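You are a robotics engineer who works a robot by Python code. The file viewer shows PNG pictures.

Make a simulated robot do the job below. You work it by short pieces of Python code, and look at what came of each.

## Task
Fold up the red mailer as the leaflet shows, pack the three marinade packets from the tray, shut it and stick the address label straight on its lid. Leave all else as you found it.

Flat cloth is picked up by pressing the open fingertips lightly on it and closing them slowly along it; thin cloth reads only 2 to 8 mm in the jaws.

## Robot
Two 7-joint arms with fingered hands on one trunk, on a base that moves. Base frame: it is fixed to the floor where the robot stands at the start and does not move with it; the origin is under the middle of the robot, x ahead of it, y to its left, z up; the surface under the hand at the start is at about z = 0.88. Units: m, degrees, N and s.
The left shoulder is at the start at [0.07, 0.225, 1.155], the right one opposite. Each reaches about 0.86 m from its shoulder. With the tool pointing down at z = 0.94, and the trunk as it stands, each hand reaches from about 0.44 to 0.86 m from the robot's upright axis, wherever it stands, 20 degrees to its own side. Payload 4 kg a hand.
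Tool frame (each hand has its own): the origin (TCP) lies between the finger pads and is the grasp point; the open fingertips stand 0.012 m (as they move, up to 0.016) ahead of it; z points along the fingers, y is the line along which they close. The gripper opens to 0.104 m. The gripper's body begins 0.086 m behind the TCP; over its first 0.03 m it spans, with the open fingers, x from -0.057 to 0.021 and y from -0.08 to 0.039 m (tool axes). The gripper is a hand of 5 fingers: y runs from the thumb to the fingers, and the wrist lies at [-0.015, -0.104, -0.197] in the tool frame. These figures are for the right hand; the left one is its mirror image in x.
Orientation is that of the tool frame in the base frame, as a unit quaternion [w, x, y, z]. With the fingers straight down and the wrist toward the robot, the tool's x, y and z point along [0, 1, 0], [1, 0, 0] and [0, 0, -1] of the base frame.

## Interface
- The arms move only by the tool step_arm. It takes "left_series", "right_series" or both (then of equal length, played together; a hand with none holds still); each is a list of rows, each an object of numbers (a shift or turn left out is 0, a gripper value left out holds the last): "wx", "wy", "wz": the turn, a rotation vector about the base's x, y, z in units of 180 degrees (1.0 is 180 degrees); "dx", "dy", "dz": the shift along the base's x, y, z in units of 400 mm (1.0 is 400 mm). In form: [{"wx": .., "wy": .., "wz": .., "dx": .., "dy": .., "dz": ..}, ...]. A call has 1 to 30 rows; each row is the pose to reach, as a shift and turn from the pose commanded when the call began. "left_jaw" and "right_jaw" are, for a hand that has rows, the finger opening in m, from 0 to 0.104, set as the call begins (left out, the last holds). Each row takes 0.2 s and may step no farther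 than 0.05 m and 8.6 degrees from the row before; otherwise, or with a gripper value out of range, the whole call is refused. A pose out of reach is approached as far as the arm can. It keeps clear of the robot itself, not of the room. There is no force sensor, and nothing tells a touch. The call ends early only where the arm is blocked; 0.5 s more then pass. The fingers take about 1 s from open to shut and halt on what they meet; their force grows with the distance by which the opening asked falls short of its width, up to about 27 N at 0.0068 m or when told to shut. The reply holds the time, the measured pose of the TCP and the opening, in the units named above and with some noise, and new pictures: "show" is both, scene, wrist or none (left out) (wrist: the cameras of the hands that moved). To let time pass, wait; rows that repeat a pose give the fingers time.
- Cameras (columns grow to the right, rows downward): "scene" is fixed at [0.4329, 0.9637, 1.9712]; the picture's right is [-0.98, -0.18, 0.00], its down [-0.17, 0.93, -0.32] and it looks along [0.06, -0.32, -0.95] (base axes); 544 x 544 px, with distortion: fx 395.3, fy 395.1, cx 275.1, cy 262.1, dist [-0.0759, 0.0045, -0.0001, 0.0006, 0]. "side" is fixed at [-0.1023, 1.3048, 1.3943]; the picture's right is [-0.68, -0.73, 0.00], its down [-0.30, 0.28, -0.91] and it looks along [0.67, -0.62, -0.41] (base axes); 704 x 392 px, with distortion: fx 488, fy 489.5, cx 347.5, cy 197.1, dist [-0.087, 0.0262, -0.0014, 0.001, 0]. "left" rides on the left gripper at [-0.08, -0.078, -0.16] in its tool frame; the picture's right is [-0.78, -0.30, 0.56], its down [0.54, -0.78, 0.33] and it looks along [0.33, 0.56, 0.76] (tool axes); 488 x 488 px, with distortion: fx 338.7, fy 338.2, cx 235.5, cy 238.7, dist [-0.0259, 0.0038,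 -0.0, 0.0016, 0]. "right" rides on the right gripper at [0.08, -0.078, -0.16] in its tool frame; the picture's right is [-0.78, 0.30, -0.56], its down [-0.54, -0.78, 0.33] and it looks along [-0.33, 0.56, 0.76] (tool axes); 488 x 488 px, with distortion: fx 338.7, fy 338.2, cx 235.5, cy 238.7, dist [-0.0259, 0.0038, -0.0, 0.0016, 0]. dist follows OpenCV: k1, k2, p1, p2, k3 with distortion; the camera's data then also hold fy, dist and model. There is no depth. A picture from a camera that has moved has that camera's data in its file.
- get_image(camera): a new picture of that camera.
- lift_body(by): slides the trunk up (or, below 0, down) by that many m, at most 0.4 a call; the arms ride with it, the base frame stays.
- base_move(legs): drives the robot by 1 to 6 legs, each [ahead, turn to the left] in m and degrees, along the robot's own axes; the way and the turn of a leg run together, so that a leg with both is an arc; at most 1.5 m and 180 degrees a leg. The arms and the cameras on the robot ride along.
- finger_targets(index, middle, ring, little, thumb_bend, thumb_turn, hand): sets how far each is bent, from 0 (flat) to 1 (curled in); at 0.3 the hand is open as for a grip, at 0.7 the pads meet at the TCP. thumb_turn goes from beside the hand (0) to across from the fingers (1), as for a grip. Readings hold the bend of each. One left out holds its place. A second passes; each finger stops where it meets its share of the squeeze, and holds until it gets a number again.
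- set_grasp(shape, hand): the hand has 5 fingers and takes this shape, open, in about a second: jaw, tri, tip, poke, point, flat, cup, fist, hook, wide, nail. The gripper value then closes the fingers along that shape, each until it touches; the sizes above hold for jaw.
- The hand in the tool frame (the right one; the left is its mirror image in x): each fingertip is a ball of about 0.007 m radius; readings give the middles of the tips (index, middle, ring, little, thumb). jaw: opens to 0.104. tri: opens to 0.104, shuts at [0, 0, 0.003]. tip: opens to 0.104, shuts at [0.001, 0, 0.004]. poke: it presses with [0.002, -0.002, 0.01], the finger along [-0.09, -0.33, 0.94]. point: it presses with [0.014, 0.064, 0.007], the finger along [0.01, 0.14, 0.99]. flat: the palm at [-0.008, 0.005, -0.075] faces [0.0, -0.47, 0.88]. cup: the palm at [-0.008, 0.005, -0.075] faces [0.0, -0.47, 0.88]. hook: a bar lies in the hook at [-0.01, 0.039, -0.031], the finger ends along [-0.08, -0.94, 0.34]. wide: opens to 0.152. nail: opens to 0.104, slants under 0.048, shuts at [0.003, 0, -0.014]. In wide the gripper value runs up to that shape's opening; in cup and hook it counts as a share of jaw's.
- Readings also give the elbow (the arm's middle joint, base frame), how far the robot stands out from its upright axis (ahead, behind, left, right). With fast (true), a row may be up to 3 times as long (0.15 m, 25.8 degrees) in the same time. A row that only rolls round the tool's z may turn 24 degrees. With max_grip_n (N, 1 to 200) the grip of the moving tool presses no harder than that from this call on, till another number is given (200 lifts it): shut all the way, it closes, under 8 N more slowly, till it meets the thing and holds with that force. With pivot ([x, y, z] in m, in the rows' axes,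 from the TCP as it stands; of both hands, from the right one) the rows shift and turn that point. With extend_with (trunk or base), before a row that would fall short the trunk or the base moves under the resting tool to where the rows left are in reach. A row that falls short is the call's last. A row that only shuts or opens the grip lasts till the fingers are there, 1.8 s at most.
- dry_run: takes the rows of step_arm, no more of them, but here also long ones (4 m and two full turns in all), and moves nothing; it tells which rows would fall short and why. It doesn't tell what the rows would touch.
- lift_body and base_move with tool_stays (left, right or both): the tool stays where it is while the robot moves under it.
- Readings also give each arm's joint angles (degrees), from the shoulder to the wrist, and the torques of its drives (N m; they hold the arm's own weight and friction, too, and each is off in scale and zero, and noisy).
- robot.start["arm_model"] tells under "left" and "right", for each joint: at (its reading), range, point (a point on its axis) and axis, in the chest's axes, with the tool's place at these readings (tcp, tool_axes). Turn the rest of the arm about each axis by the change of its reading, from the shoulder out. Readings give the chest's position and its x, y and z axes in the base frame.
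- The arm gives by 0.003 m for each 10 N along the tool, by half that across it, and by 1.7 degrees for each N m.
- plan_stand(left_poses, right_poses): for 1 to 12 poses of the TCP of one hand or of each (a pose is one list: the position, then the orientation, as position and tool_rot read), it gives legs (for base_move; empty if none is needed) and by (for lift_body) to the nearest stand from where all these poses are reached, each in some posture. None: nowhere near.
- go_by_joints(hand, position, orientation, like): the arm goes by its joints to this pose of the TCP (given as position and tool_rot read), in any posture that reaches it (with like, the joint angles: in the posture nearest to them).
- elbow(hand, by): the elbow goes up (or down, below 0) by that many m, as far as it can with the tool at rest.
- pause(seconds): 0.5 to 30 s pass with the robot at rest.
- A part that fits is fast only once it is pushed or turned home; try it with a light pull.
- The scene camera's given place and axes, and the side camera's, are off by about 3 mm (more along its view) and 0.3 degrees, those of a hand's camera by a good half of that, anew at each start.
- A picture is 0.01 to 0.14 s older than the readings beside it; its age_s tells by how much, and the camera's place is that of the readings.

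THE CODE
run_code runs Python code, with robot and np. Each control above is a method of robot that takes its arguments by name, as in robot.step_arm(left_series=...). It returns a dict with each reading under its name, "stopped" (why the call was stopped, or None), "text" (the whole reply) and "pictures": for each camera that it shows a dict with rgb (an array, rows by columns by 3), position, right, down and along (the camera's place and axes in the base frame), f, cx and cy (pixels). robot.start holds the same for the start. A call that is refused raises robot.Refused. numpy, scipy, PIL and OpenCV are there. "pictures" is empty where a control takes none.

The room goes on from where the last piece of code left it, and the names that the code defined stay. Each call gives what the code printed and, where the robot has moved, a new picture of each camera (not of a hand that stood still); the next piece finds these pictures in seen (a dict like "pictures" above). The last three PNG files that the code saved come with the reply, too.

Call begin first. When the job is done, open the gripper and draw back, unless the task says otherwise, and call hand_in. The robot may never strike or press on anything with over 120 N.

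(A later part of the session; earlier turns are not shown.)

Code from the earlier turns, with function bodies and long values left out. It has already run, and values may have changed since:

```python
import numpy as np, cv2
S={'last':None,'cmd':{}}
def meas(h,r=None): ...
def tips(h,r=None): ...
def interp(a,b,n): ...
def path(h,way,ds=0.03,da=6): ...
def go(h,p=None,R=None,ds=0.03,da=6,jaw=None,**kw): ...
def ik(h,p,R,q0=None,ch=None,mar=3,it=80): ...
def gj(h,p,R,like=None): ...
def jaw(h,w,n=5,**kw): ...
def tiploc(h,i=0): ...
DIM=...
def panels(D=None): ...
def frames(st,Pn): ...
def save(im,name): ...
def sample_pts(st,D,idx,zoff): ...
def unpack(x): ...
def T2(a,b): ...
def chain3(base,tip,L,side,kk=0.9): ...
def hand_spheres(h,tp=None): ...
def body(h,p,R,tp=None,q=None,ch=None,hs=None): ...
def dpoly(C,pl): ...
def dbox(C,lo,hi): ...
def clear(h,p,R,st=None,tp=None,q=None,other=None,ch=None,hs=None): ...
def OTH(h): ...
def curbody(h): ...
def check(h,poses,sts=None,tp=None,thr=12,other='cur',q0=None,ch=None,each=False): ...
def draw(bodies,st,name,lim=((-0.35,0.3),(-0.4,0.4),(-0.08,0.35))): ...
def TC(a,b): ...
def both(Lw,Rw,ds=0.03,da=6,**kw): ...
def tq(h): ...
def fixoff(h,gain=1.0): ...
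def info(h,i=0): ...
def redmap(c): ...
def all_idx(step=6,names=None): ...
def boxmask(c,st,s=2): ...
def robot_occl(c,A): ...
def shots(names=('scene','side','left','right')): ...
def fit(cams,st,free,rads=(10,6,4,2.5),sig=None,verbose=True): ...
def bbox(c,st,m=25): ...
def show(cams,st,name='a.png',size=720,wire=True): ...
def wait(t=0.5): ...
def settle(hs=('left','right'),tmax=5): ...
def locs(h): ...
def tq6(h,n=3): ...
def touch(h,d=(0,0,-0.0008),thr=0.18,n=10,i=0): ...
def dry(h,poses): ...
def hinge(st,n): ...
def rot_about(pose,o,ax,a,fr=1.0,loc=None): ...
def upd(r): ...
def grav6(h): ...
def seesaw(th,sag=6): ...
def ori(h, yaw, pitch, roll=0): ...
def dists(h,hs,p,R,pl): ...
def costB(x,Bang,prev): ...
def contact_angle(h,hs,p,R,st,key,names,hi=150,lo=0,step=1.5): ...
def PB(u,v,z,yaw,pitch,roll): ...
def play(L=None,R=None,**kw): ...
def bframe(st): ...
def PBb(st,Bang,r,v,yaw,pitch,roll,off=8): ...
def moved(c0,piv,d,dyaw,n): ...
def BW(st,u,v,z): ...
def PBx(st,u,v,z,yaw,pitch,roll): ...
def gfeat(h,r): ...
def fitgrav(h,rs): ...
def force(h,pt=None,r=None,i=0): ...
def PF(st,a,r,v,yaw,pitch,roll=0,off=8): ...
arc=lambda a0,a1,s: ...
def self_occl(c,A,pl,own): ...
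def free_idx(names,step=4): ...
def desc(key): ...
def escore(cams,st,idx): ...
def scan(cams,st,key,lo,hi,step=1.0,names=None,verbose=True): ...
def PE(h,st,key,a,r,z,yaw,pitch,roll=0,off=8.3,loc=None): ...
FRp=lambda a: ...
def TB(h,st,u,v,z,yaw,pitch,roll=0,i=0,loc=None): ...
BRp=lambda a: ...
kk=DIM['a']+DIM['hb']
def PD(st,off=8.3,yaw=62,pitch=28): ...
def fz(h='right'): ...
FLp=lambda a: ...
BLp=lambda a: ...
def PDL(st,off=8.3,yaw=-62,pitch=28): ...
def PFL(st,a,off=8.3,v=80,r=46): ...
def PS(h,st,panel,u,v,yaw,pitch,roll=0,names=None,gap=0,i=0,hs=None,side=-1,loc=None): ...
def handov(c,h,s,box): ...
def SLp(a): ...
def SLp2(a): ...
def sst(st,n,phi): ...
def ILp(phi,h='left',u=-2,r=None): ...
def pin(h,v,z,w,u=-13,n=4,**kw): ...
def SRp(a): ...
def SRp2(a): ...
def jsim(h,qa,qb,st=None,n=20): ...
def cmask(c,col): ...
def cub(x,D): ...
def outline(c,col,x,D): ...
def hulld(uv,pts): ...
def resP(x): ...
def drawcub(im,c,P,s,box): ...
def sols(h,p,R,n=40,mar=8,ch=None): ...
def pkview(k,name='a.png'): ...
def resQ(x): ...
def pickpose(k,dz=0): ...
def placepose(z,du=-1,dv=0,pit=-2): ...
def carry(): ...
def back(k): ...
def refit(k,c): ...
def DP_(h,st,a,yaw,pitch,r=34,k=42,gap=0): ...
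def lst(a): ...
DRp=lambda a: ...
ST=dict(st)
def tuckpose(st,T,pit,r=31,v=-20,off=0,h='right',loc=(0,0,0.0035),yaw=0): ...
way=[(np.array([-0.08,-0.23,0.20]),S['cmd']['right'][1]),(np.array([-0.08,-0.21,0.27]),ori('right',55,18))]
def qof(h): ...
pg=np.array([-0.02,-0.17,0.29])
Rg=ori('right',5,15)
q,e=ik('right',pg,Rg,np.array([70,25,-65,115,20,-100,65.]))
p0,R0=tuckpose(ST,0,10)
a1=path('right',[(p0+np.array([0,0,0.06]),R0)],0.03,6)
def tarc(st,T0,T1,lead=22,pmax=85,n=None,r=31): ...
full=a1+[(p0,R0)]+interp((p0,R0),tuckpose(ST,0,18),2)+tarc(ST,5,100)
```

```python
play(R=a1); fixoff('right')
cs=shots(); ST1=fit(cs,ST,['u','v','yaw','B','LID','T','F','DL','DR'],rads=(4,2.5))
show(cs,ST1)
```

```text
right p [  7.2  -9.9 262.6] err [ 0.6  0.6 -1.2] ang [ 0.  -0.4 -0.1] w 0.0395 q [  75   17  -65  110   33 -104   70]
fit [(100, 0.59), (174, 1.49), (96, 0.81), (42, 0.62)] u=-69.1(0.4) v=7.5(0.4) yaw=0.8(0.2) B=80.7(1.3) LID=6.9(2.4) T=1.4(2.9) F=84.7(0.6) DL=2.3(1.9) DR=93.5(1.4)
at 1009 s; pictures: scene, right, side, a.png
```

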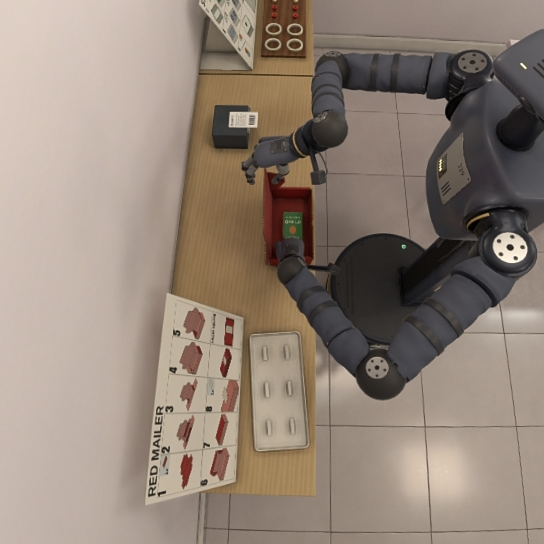

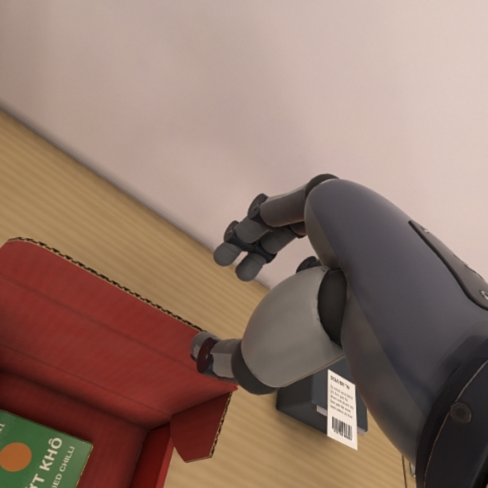

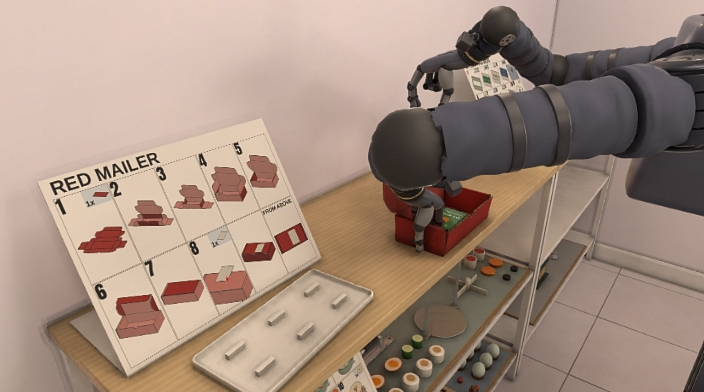

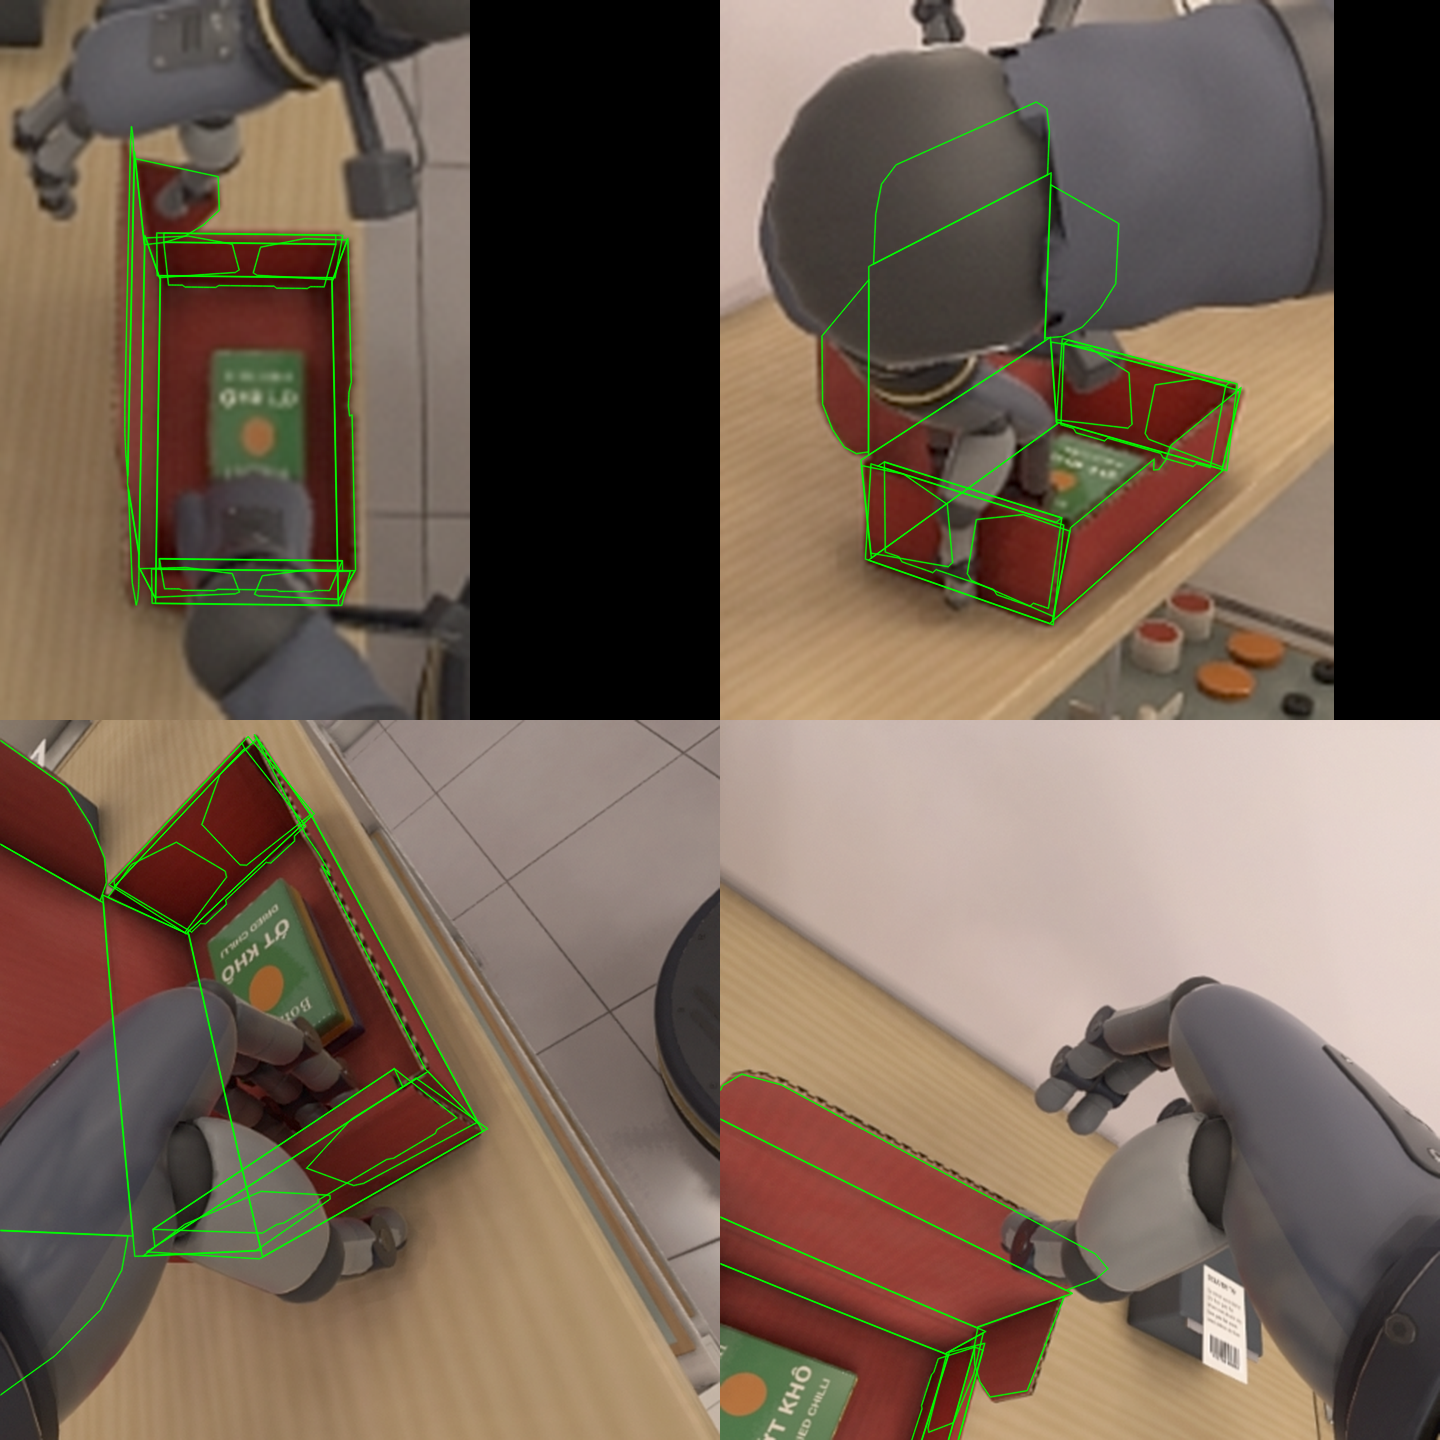

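```python
go('right',p0,R0,ds=0.015); print(fixoff('right')*1000)
jaw('right',0.02,n=3); jaw('right',0.01,n=2); jaw('right',0.0,n=5)
print(S['last']['right_grip_width']); print(np.round(locs('right')*1000,1).tolist()); info('right')
cs=shots(); show(cs,ST)
```

```text
[-37.7, -5.4, -70.0], [0.2, -4.2, 0.5], [11.2, 6.4, 2.7], [-9.1, 6.8, 1.8], [-25.4, -4.0, -64.9], [-37.7, -5.4, -70.0], [0.2, -4.2, 0.5], [11.2, 6.4, 2.7], [-9.1, 6.8, 1.8], [-25.4, -4.0, -64.9], [-37.7, -5.4, -70.0], [0.2, -4.2, 0.5], [11.2, 6.4, 2.7], [-9.1, 6.8, 1.8], [-25.4, -4.0, -64.9], [-37.7, -5.4, -70.0], [0.2, -4.2, 0.5], [11.2, 6.4, 2.7], [-9.1, 6.8, 1.8], [-25.4, -4.0, -64.9], [-37.7, -5.4, -70.0], [0.2, -4.2, 0.5], [11.2, 6.4, 2.7], [-9.1, 6.8, 1.8], [-25.4, -4.0, -64.9], [-37.7, -5.4, -70.0], [0.2, -4.2, 0.5], [11.2, 6.4, 2.7], [-9.1, 6.8, 1.8], [-25.4, -4.0, -64.9], [-37.7, -5.4, -70.0], [0.2, -4.2, 0.5], [11.2, 6.4, 2.7], [-9.1, 6.8, 1.8], [-25.4, -4.0, -64.9], [-37.7, -5.4, -70.0], [0.2, -4.2, 0.5], [11.2, 6.4, 2.7], [-9.1, 6.8, 1.8], [-25.4, -4.0, -64.9], [-37.7, -5.4, -70.0], [0.2, -4.2, 0.5], [11.2, 6.4, 2.7], [-9.1, 6.8, 1.8], [-25.4, -4.0, -64.9], [-37.7, -5.4, -70.0], [0.2, -4.2, 0.5], [11.2, 6.4, 2.7], [-9.1, 6.8, 1.8], [-25.4, -4.0, -64.9], [-37.7, -5.4, -70.0], [0.2, -4.2, 0.5], [11.2, 6.4, 2.7], [-9.1, 6.8, 1.8], [-25.4, -4.0, -64.9], [-37.7, -5.4, -70.0], [0.2, -4.2, 0.5], [11.2, 6.4, 2.7], [-9.1, 6.8, 1.8], [-25.4, -4.0, -64.9], [-37.7, -5.4, -70.0], [0.2, -4.2, 0.5], [11.2, 6.4, 2.7], [-9.1, 6.8, 1.8], [-25.4, -4.0, -64.9], [-37.7, -5.4, -70.0], [0.2, -4.2, 0.5], [11.2, 6.4, 2.7], [-9.1, 6.8, 1.8], [-25.4, -4.0, -64.9], [-37.7, -5.4, -70.0], [0.2, -4.2, 0.5], [11.2, 6.4, 2.7], [-9.1, 6.8, 1.8], [-25.4, -4.0, -64.9], [-37.7, -5.4, -70.0], [0.2, -4.2, 0.5], [11.2, 6.4, 2.7], [-9.1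, 6.8, 1.8], [-25.4, -4.0, -64.9], [-37.7, -5.4, -70.0], [0.2, -4.2, 0.5], [11.2, 6.4, 2.7], [-9.1, 6.8, 1.8], [-25.4, -4.0, -64.9], [-37.7, -5.4, -70.0], [0.2, -4.2, 0.5], [11.2, 6.4, 2.7], [-9.1, 6.8, 1.8], [-25.4, -4.0, -64.9], [-37.7, -5.4, -70.0], [0.2, -4.2, 0.5], [11.2, 6.4, 2.7], [-9.1, 6.8, 1.8], [-25.4, -4.0, -64.9], [-37.7, -5.4, -70.0], [0.2, -4.2, 0.5], [11.2, 6.4, 2.7], [-9.1, 6.8, 1.8], [-25.4, -4.0, -64.9], [-37.7, -5.4, -70.0], [0.2, -4.2, 0.5], [11.2, 6.4, 2.7], [-9.1, 6.8, 1.8], [-25.4, -4.0, -64.9], [-37.7, -5.4, -70.0], [0.2, -4.2, 0.5], [11.2, 6.4, 2.7], [-9.1, 6.8, 1.8], [-25.4, -4.0, -64.9], [-37.7, -5.4, -70.0], [0.2, -4.2, 0.5], [11.2, 6.4, 2.7], [-9.1, 6.8, 1.8], [-25.4, -4.0, -64.9], [-37.7, -5.4, -70.0], [0.2, -4.2, 0.5], [11.2, 6.4, 2.7], [-9.1, 6.8, 1.8], [-25.4, -4.0, -64.9], [-37.7, -5.4, -70.0], [0.2, -4.2, 0.5], [11.2, 6.4, 2.7], [-9.1, 6.8, 1.8], [-25.4, -4.0, -64.9], [-37.7, -5.4, -70.0], [0.2, -4.2, 0.5], [11.2, 6.4, 2.7], [-9.1, 6.8, 1.8], [-25.4, -4.0, -64.9], [-37.7, -5.4, -70.0], [0.2, -4.2, 0.5], [11.2, 6.4, 2.7], [-9.1, 6.8, 1.8], [-25.4, -4.0, -64.9], [-37.7, -5.4, -70.0], [0.2, -4.2, 0.5], [11.2, 6.4, 2.7], [-9.1, 6.8, 1.8], [-25.4, -4.0, -64.9], [-37.7, -5.4, -70.0], [0.2, -4.2, 0.5], [11.2, 6.4, 2.7], [-9.1, 6.8, 1.8], [-25.4, -4.0, -64.9], [-37.7, -5.4, -70.0], [0.2, -4.2, 0.5], [11.2, 6.4, 2.7], [-9.1, 6.8, 1.8], [-25.4, -4.0, -64.9], [-37.7, -5.4, -70.0], [0.2, -4.2, 0.5], [11.2, 6.4, 2.7], [-9.1, 6.8, 1.8], [-25.4, -4.0, -64.9], [-37.7, -5.4, -70.0], [0.2, -4.2, 0.5], [11.2, 6.4, 2.7], [-9.1, 6.8, 1.8], [-25.4, -4.0, -64.9], [-37.7, -5.4, -70.0], [0.2, -4.2, 0.5], [11.2, 6.4, 2.7], [-9.1, 6.8, 1.8], [-25.4, -4.0, -64.9], [-37.7, -5.4, -70.0], [0.2, -4.2, 0.5], [11.2, 6.4, 2.7], [-9.1, 6.8, 1.8], [-25.4, -4.0, -64.9], [-37.7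, -5.4, -70.0], [0.2, -4.2, 0.5], [11.2, 6.4, 2.7], [-9.1, 6.8, 1.8], [-25.4, -4.0, -64.9], [-37.7, -5.4, -70.0], [0.2, -4.2, 0.5], [11.2, 6.4, 2.7], [-9.1, 6.8, 1.8], [-25.4, -4.0, -64.9], [-37.7, -5.4, -70.0], [0.2, -4.2, 0.5], [11.2, 6.4, 2.7], [-9.1, 6.8, 1.8], [-25.4, -4.0, -64.9], [-37.7, -5.4, -70.0], [0.2, -4.2, 0.5], [11.2, 6.4, 2.7], [-9.1, 6.8, 1.8], [-25.4, -4.0, -64.9], [-37.7, -5.4, -70.0], [0.2, -4.2, 0.5], [11.2, 6.4, 2.7], [-9.1, 6.8, 1.8], [-25.4, -4.0, -64.9], [-37.7, -5.4, -70.0], [0.2, -4.2, 0.5], [11.2, 6.4, 2.7], [-9.1, 6.8, 1.8], [-25.4, -4.0, -64.9], [-37.7, -5.4, -70.0], [0.2, -4.2, 0.5], [11.2, 6.4, 2.7], [-9.1, 6.8, 1.8], [-25.4, -4.0, -64.9], [-37.7, -5.4, -70.0], [0.2, -4.2, 0.5], [11.2, 6.4, 2.7], [-9.1, 6.8, 1.8], [-25.4, -4.0, -64.9], [-37.7, -5.4, -70.0], [0.2, -4.2, 0.5], [11.2, 6.4, 2.7], [-9.1, 6.8, 1.8], [-25.4, -4.0, -64.9], [-37.7, -5.4, -70.0], [0.2, -4.2, 0.5], [11.2, 6.4, 2.7], [-9.1, 6.8, 1.8], [-25.4, -4.0, -64.9], [-37.7, -5.4, -70.0], [0.2, -4.2, 0.5], [11.2, 6.4, 2.7], [-9.1, 6.8, 1.8], [-25.4, -4.0, -64.9], [-37.7, -5.4, -70.0], [0.2, -4.2, 0.5], [11.2, 6.4, 2.7], [-9.1, 6.8, 1.8], [-25.4, -4.0, -64.9], [-37.7, -5.4, -70.0], [0.2, -4.2, 0.5], [11.2, 6.4, 2.7], [-9.1, 6.8, 1.8], [-25.4, -4.0, -64.9], [-37.7, -5.4, -70.0], [0.2, -4.2, 0.5], [11.2, 6.4, 2.7], [-9.1, 6.8, 1.8], [-25.4, -4.0, -64.9], [-37.7, -5.4, -70.0], [0.2, -4.2, 0.5], [11.2, 6.4, 2.7], [-9.1, 6.8, 1.8], [-25.4, -4.0, -64.9], [-37.7, -5.4, -70.0], [0.2, -4.2, 0.5], [11.2, 6.4, 2.7], [-9.1, 6.8, 1.8], [-25.4, -4.0, -64.9], [-37.7, -5.4, -70.0], [0.2, -4.2, 0.5], [11.2, 6.4, 2.7], [-9.1, 6.8, 1.8], [-25.4, -4.0, -64.9], [-37.7, -5.4, -70.0], [0.2, -4.2, 0.5], [11.2, 6.4, 2.7], [-9.1, 6.8, 1.8], [-25.4, -4.0, -64.9], [-37.7, -5.4, -70.0], [0.2, -4.2, 0.5], [11.2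, 6.4, 2.7], [-9.1, 6.8, 1.8], [-25.4, -4.0, -64.9], [-37.7, -5.4, -70.0], [0.2, -4.2, 0.5], [11.2, 6.4, 2.7], [-9.1, 6.8, 1.8], [-25.4, -4.0, -64.9], [-37.7, -5.4, -70.0], [0.2, -4.2, 0.5], [11.2, 6.4, 2.7], [-9.1, 6.8, 1.8], [-25.4, -4.0, -64.9], [-37.7, -5.4, -70.0], [0.2, -4.2, 0.5], [11.2, 6.4, 2.7], [-9.1, 6.8, 1.8], [-25.4, -4.0, -64.9], [-37.7, -5.4, -70.0], [0.2, -4.2, 0.5], [11.2, 6.4, 2.7], [-9.1, 6.8, 1.8], [-25.4, -4.0, -64.9], [-37.7, -5.4, -70.0], [0.2, -4.2, 0.5], [11.2, 6.4, 2.7], [-9.1, 6.8, 1.8], [-25.4, -4.0, -64.9], [-37.7, -5.4, -70.0], [0.2, -4.2, 0.5], [11.2, 6.4, 2.7], [-9.1, 6.8, 1.8], [-25.4, -4.0, -64.9], [-37.7, -5.4, -70.0], [0.2, -4.2, 0.5], [11.2, 6.4, 2.7], [-9.1, 6.8, 1.8], [-25.4, -4.0, -64.9], [-37.7, -5.4, -70.0], [0.2, -4.2, 0.5], [11.2, 6.4, 2.7], [-9.1, 6.8, 1.8], [-25.4, -4.0, -64.9], [-37.7, -5.4, -70.0], [0.2, -4.2, 0.5], [11.2, 6.4, 2.7], [-9.1, 6.8, 1.8], [-25.4, -4.0, -64.9], [-37.7, -5.4, -70.0], [0.2, -4.2, 0.5], [11.2, 6.4, 2.7], [-9.1, 6.8, 1.8], [-25.4, -4.0, -64.9], [-37.7, -5.4, -70.0], [0.2, -4.2, 0.5], [11.2, 6.4, 2.7], [-9.1, 6.8, 1.8], [-25.4, -4.0, -64.9], [-37.7, -5.4, -70.0], [0.2, -4.2, 0.5], [11.2, 6.4, 2.7], [-9.1, 6.8, 1.8], [-25.4, -4.0, -64.9], [-37.7, -5.4, -70.0], [0.2, -4.2, 0.5], [11.2, 6.4, 2.7], [-9.1, 6.8, 1.8], [-25.4, -4.0, -64.9], [-37.7, -5.4, -70.0], [0.2, -4.2, 0.5], [11.2, 6.4, 2.7], [-9.1, 6.8, 1.8], [-25.4, -4.0, -64.9], [-37.7, -5.4, -70.0], [0.2, -4.2, 0.5], [11.2, 6.4, 2.7], [-9.1, 6.8, 1.8], [-25.4, -4.0, -64.9], [-37.7, -5.4, -70.0], [0.2, -4.2, 0.5], [11.2, 6.4, 2.7], [-9.1, 6.8, 1.8], [-25.4, -4.0, -64.9], [-37.7, -5.4, -70.0], [0.2, -4.2, 0.5], [11.2, 6.4, 2.7], [-9.1, 6.8, 1.8], [-25.4, -4.0, -64.9], [-37.7, -5.4, -70.0], [0.2, -4.2, 0.5], [11.2, 6.4, 2.7], [-9.1, 6.8, 1.8], [-25.4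, -4.0, -64.9], [-37.7, -5.4, -70.0], [0.2, -4.2, 0.5], [11.2, 6.4, 2.7], [-9.1, 6.8, 1.8], [-25.4, -4.0, -64.9], [-37.7, -5.4, -70.0], [0.2, -4.2, 0.5], [11.2, 6.4, 2.7], [-9.1, 6.8, 1.8], [-25.4, -4.0, -64.9], [-37.7, -5.4, -70.0], [0.2, -4.2, 0.5], [11.2, 6.4, 2.7], [-9.1, 6.8, 1.8], [-25.4, -4.0, -64.9], [-37.7, -5.4, -70.0], [0.2, -4.2, 0.5], [11.2, 6.4, 2.7], [-9.1, 6.8, 1.8], [-25.4, -4.0, -64.9], [-37.7, -5.4, -70.0], [0.2, -4.2, 0.5], [11.2, 6.4, 2.7], [-9.1, 6.8, 1.8], [-25.4, -4.0, -64.9], [-37.7, -5.4, -70.0], [0.2, -4.2, 0.5], [11.2, 6.4, 2.7], [-9.1, 6.8, 1.8], [-25.4, -4.0, -64.9], [-37.7, -5.4, -70.0], [0.2, -4.2, 0.5], [11.2, 6.4, 2.7], [-9.1, 6.8, 1.8], [-25.4, -4.0, -64.9], [-37.7, -5.4, -70.0], [0.2, -4.2, 0.5], [11.2, 6.4, 2.7], [-9.1, 6.8, 1.8], [-25.4, -4.0, -64.9], [-37.7, -5.4, -70.0], [0.2, -4.2, 0.5], [11.2, 6.4, 2.7], [-9.1, 6.8, 1.8], [-25.4, -4.0, -64.9], [-37.7, -5.4, -70.0], [0.2, -4.2, 0.5]]
right tip [ 13.6  -0.4 203. ] loc [11.2  6.4  2.7] err [ 0.3 -0.7  0.7] tq [15.99 -3.48  5.99  3.67 -1.11  0.28  0.26]
at 1015 s; pictures: scene, right, side, a.png
```

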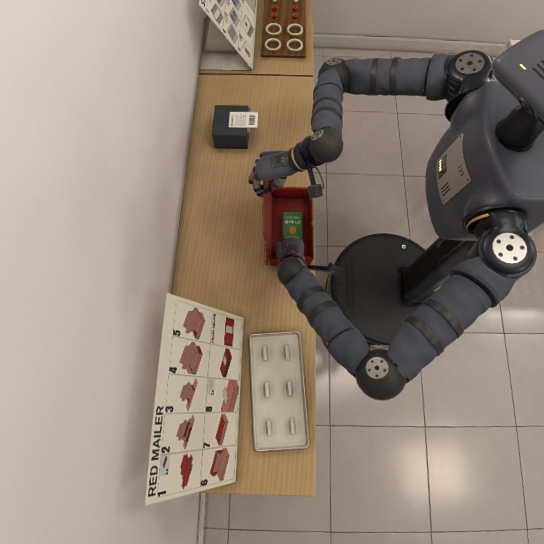

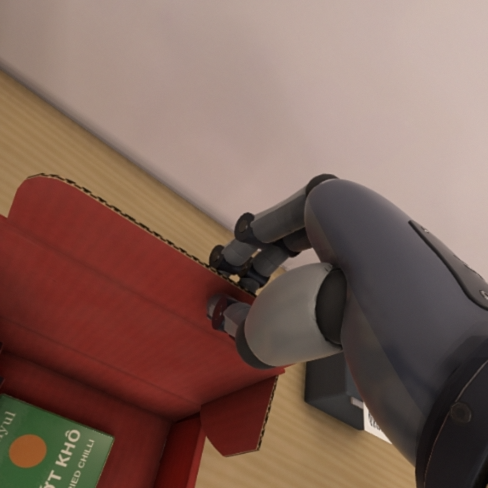

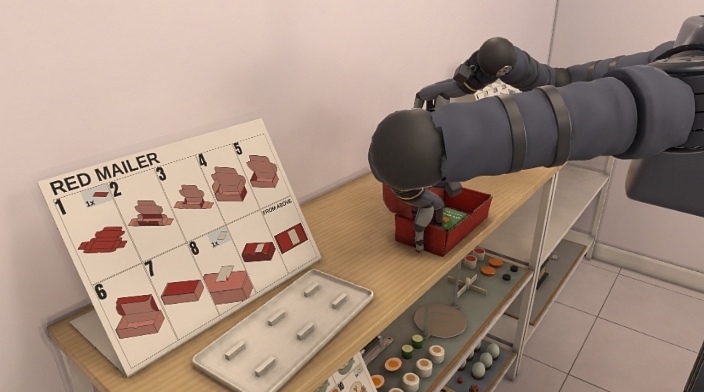

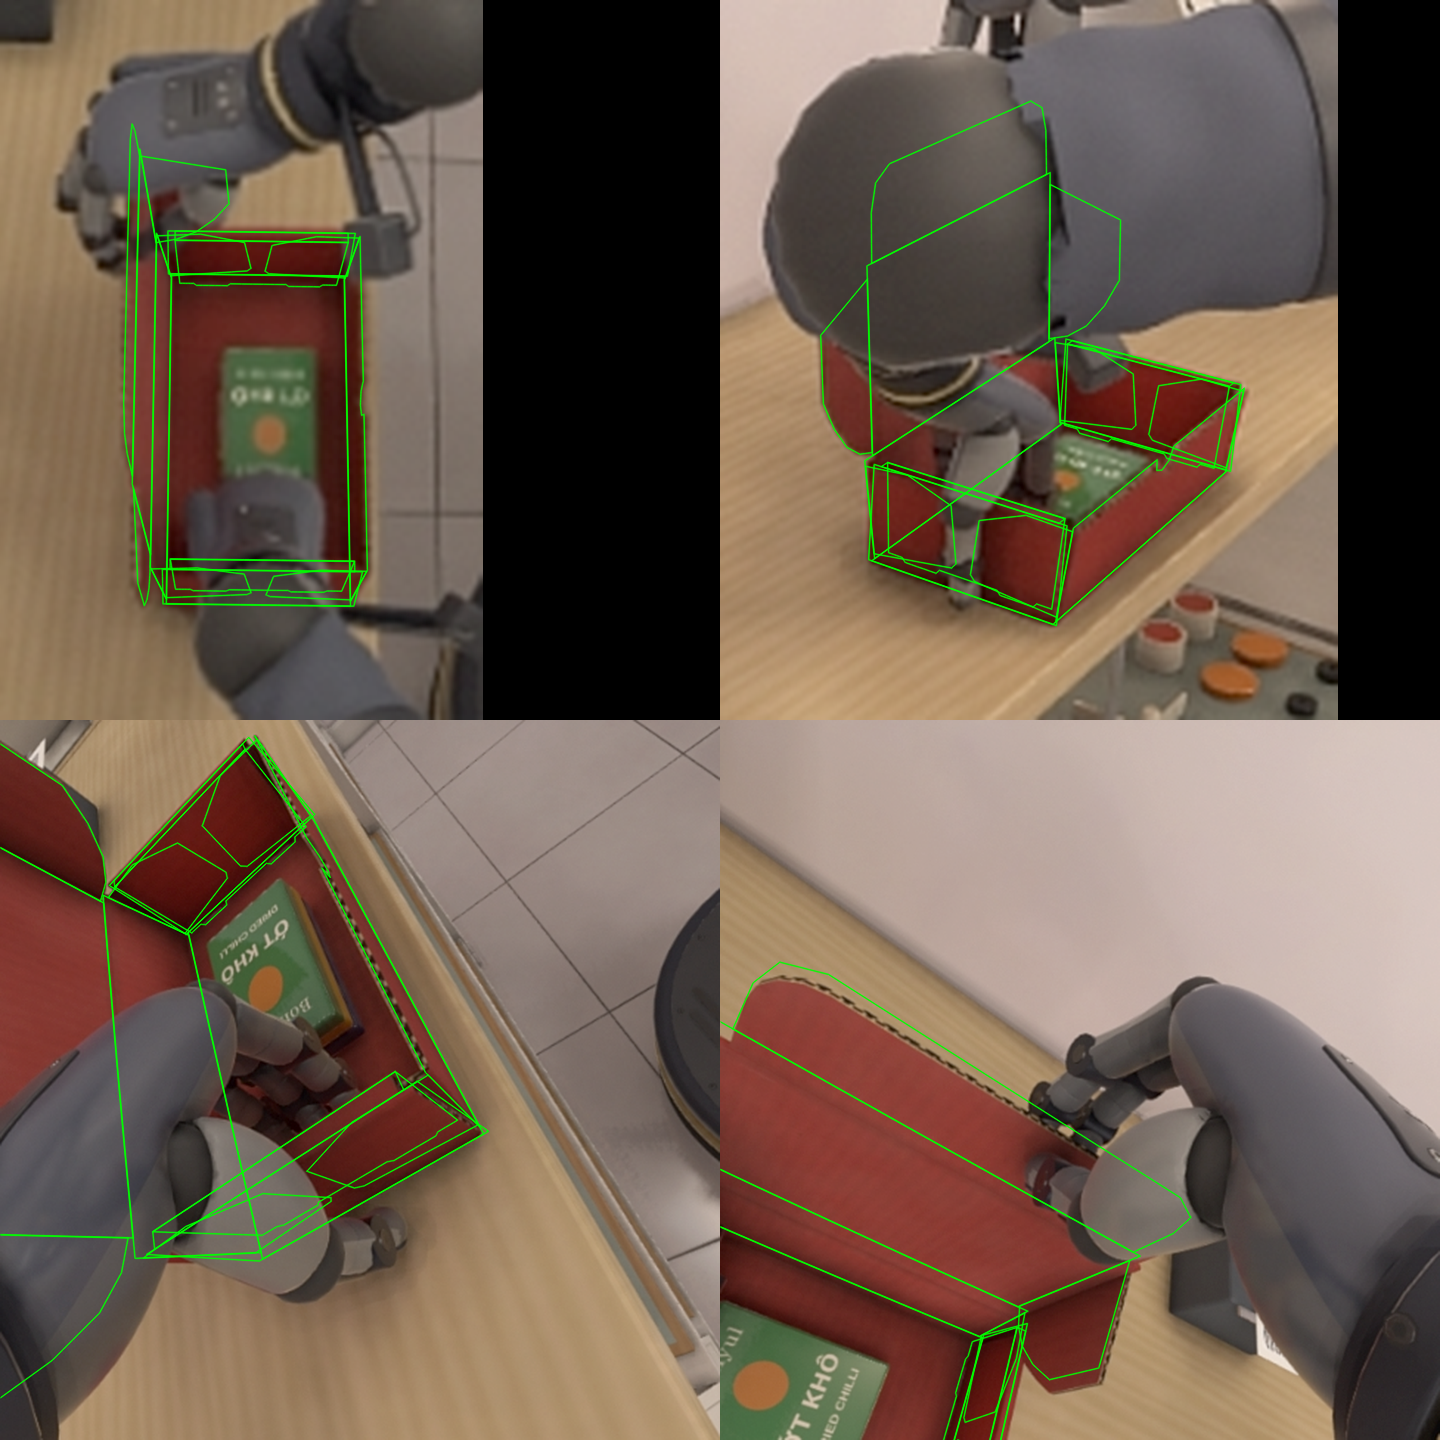

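```python
def tl_(h): return [np.round(tiploc(h,i)*1000,1).tolist() for i in (0,1,4)]
ps=[tuckpose(ST,T,p) for T,p in ((4,14),(8,19),(12,24),(16,29),(20,34),(25,40),(30,45),(35,50))]
dry('right',ps); play(R=ps); info('right'); info('left'); print(tl_('right'))
cs=shots(); g=dict(ST,T=35); ST1=fit(cs,g,['B','LID','T'],rads=(8,5,3)); show(cs,ST1)
```

```text
dry: every row is in reach
right fingertips at the last pose, as now bent (base frame): [[0.524, 0.482, 1.082], [0.527, 0.462, 1.083], [0.472, 0.437, 1.118], [0.468, 0.424, 1.12], [0.517, 0.471, 1.075]]
right p [-17.3 -11.5 201.5] err [-3.7 -0.7  3.2] ang [ 0.2 -0.1  0.3] w 0.0047 q [  64   23  -94  123  -25 -100   89]
right tip [ -9.3  -1.2 205.3] loc [10.2  8.2  3.9] err [-3.7 -0.7  3.2] tq [11.61 -2.6   4.25  4.13 -0.8   0.38  0.14]
left tip [-87.8  89.1  11.1] loc [-5.7 23.8  4. ] err [-1.3 -1.7  7.6] tq [11.67  1.35  0.43  0.41 -0.33 -0.24 -0.22]
[[10.2, 8.2, 3.9], [-12.6, 8.9, 4.1], [1.1, -3.6, -0.2]]
fit [(82, 0.44), (171, 0.95), (91, 2.54), (30, 0.47)] B=81.3(0.8) LID=9.0(1.3) T=19.0(1.2)
at 1017 s; pictures: scene, right, side, a.png
```

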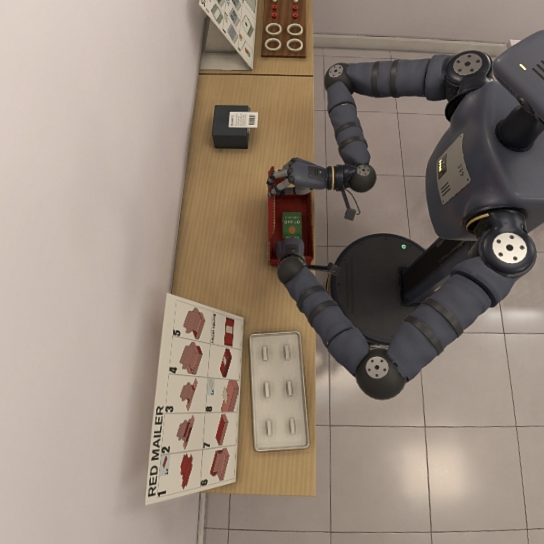

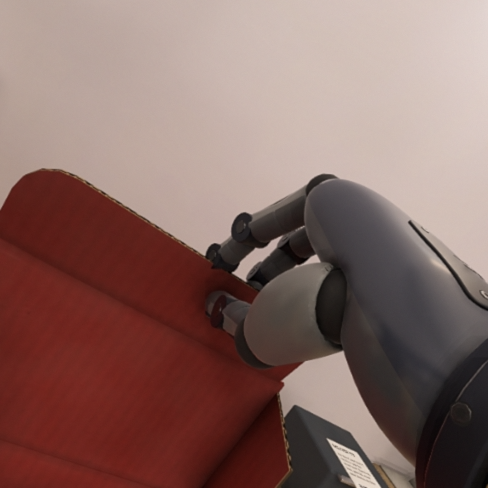

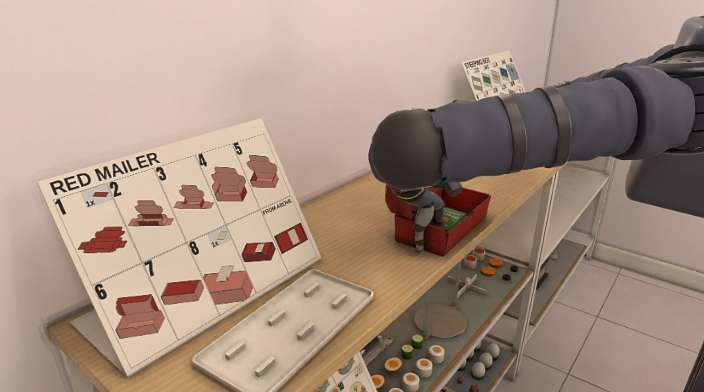

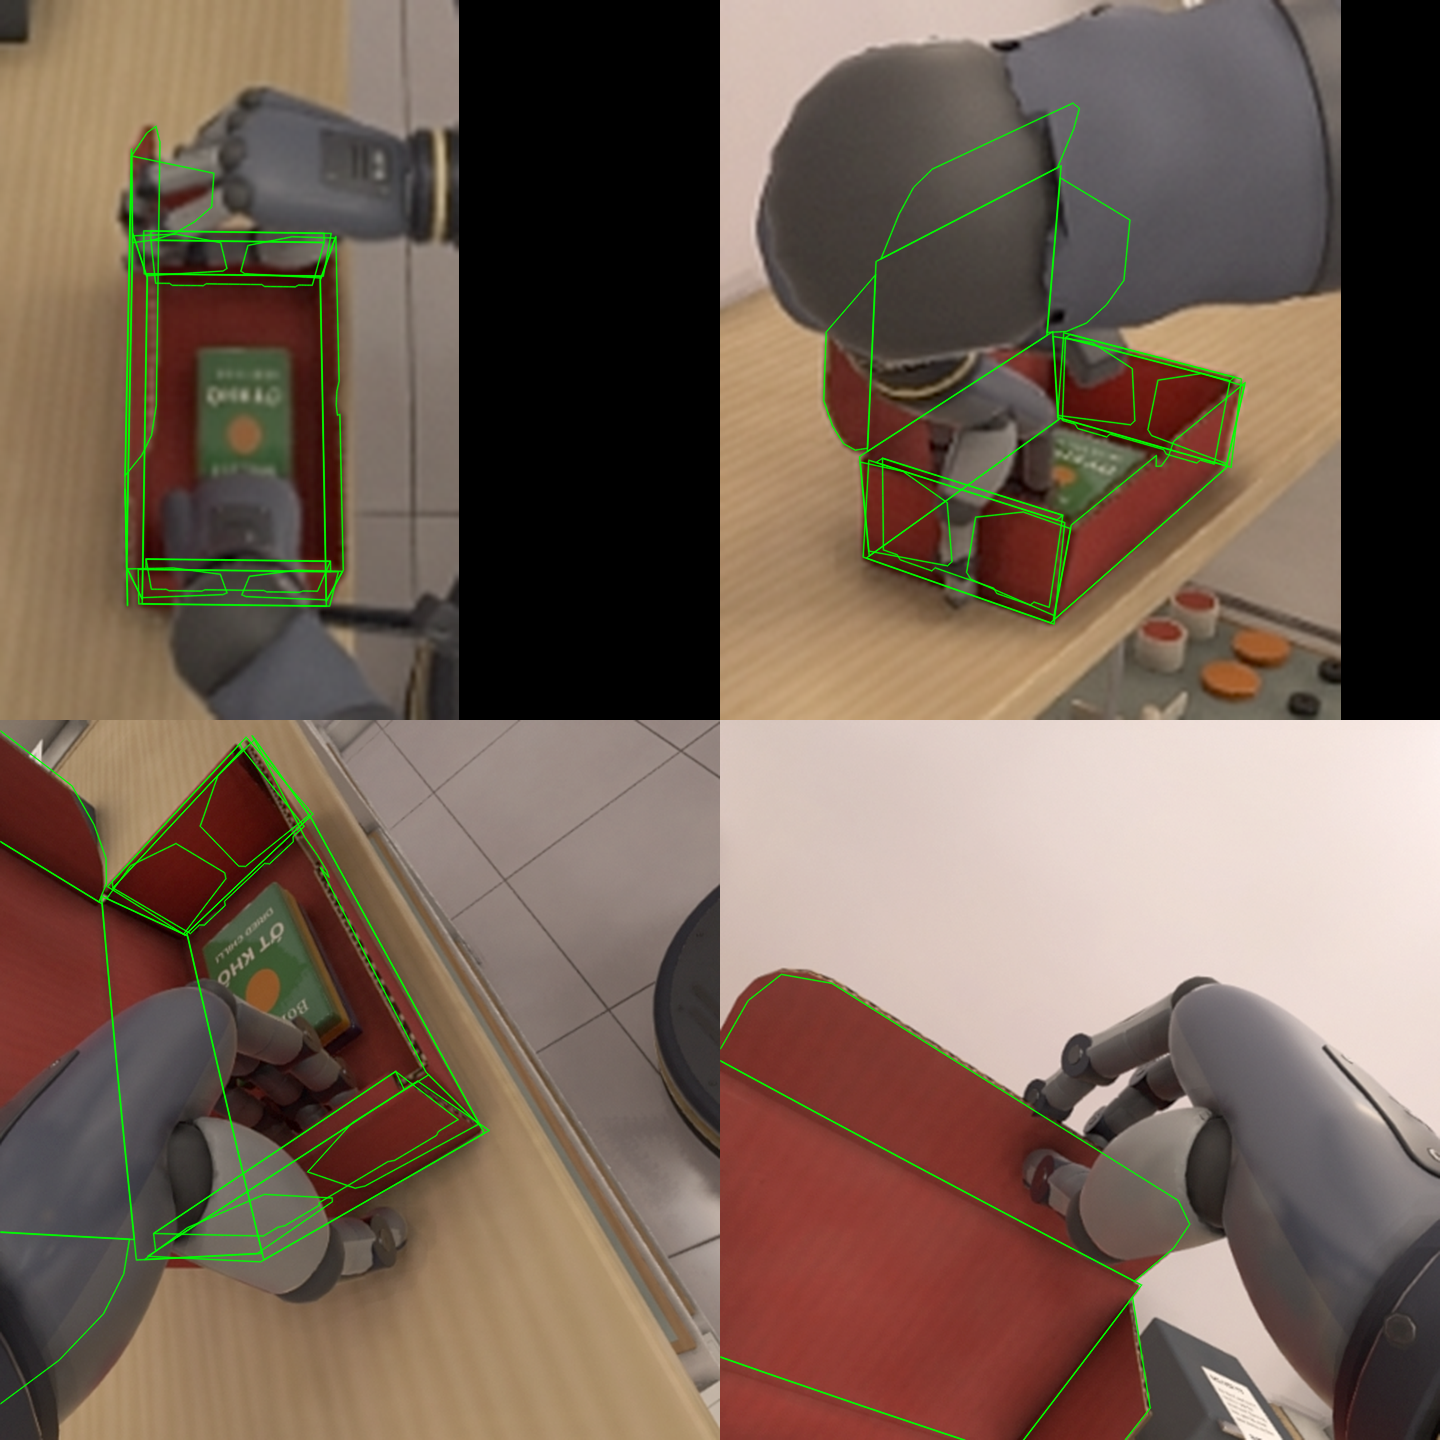

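```python
def inpanel(st,n,pts):
    R_,t_=frames(st,panels())[n]; return (np.array(pts)-t_)@R_*1000
print(np.round(inpanel(ST1,'T',tips('right')[[0,1,4]])-[kk+DIM['lid'],0,0],1))
print(np.round(inpanel(ST1,'T',[meas('right')[0]+meas('right')[1]@[0,0,0.0035]])-[kk+DIM['lid'],0,0],1))
ps=[tuckpose(ST,T,p,r=33) for T,p in ((39,55),(43,60),(47,65),(51,70),(55,75),(60,80))]
dry('right',ps); play(R=ps); info('right'); info('left'); print(tl_('right'))
cs=shots(); g=dict(ST,T=48,LID=8); ST1=fit(cs,g,['B','LID','T'],rads=(8,5,3)); show(cs,ST1)
```

```text
[[ 35.2 -10.4  -7. ]
 [ 35.3 -33.2  -7.8]
 [ 32.6 -19.6   5.1]]
[[ 31.3 -20.7   0.2]]
dry: every row is in reach
right fingertips at the last pose, as now bent (base frame): [[0.509, 0.481, 1.076], [0.514, 0.455, 1.077], [0.447, 0.433, 1.077], [0.444, 0.421, 1.076], [0.506, 0.47, 1.066]]
right p [-30.   -8.8 191.1] err [-4.1  2.2  2.5] ang [0.3 0.1 0.8] w 0.0055 q [  52   21 -102  109  -68  -98   97]
right tip [-25.5   0.1 197.9] loc [8.8 7.5 3.4] err [-4.1  2.2  2.5] tq [11.28 -2.07  3.9   4.32 -0.84 -0.4   0.  ]
left tip [-87.   88.6  11.1] loc [-6.4 25.   4. ] err [ 0.3 -1.   7.7] tq [11.44  1.62  0.06  0.4  -0.42 -0.41 -0.21]
[[8.8, 7.5, 3.4], [-12.6, 8.9, 4.1], [-0.3, -3.6, -0.2]]
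fit [(140, 0.88), (157, 1.78), (69, 1.43), (26, 1.41)] B=76.3(0.8) LID=14.8(1.3) T=37.7(1.8)
at 1019 s; pictures: scene, right, side, a.png
```

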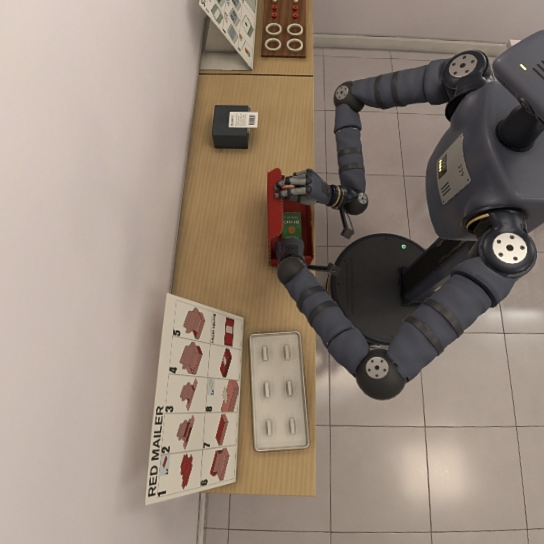

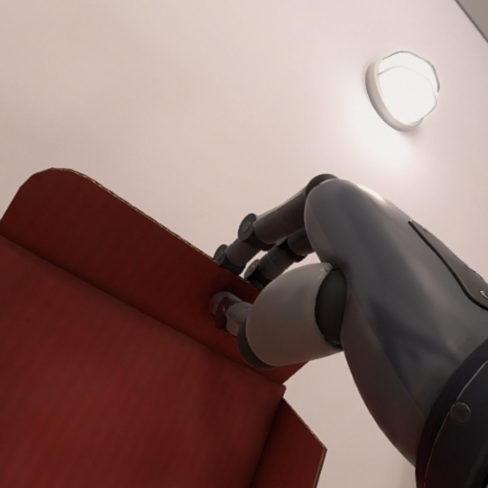

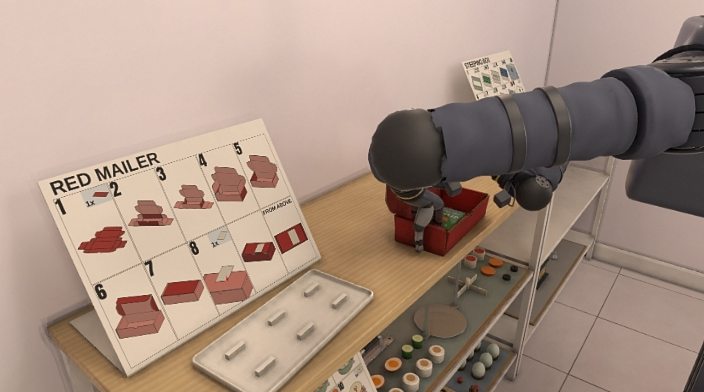

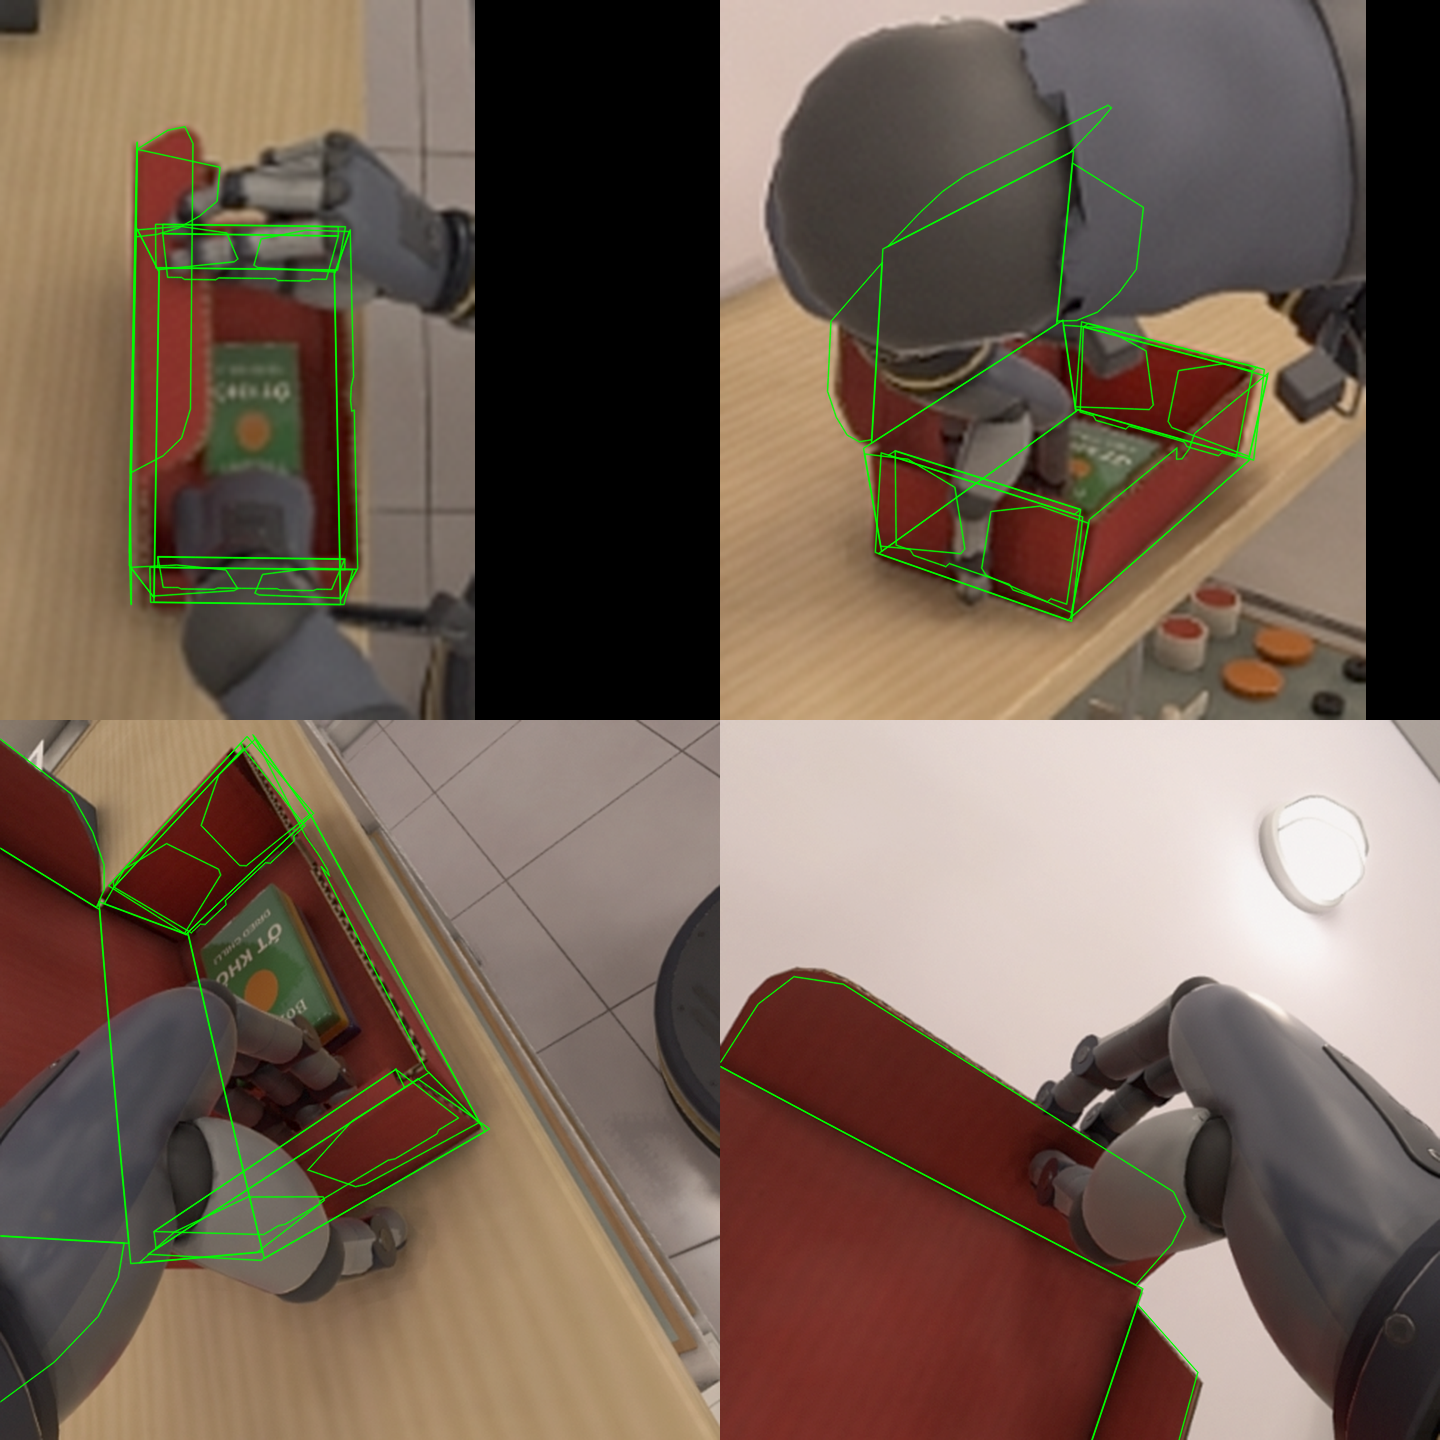

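```python
g=dict(ST,T=48,LID=10,u=-67); ST1=fit(cs,g,['u','v','yaw','B','LID','T','F'],rads=(5,4,3,2)); show(cs,ST1)
print(np.round(inpanel(ST1,'T',tips('right')[[0,1,4]])-[kk+DIM['lid'],0,0],1))
```

```text
fit [(113, 0.45), (161, 1.37), (91, 0.79), (28, 0.51)] u=-65.6(0.4) v=8.8(0.4) yaw=2.7(0.2) B=82.2(0.9) LID=8.0(1.4) T=43.5(1.2) F=84.1(0.7)
[[ 37.1 -10.6  -1.8]
 [ 37.6 -32.   -2.9]
 [ 33.5 -19.6   9.5]]
at 1019 s; pictures: a.png
```

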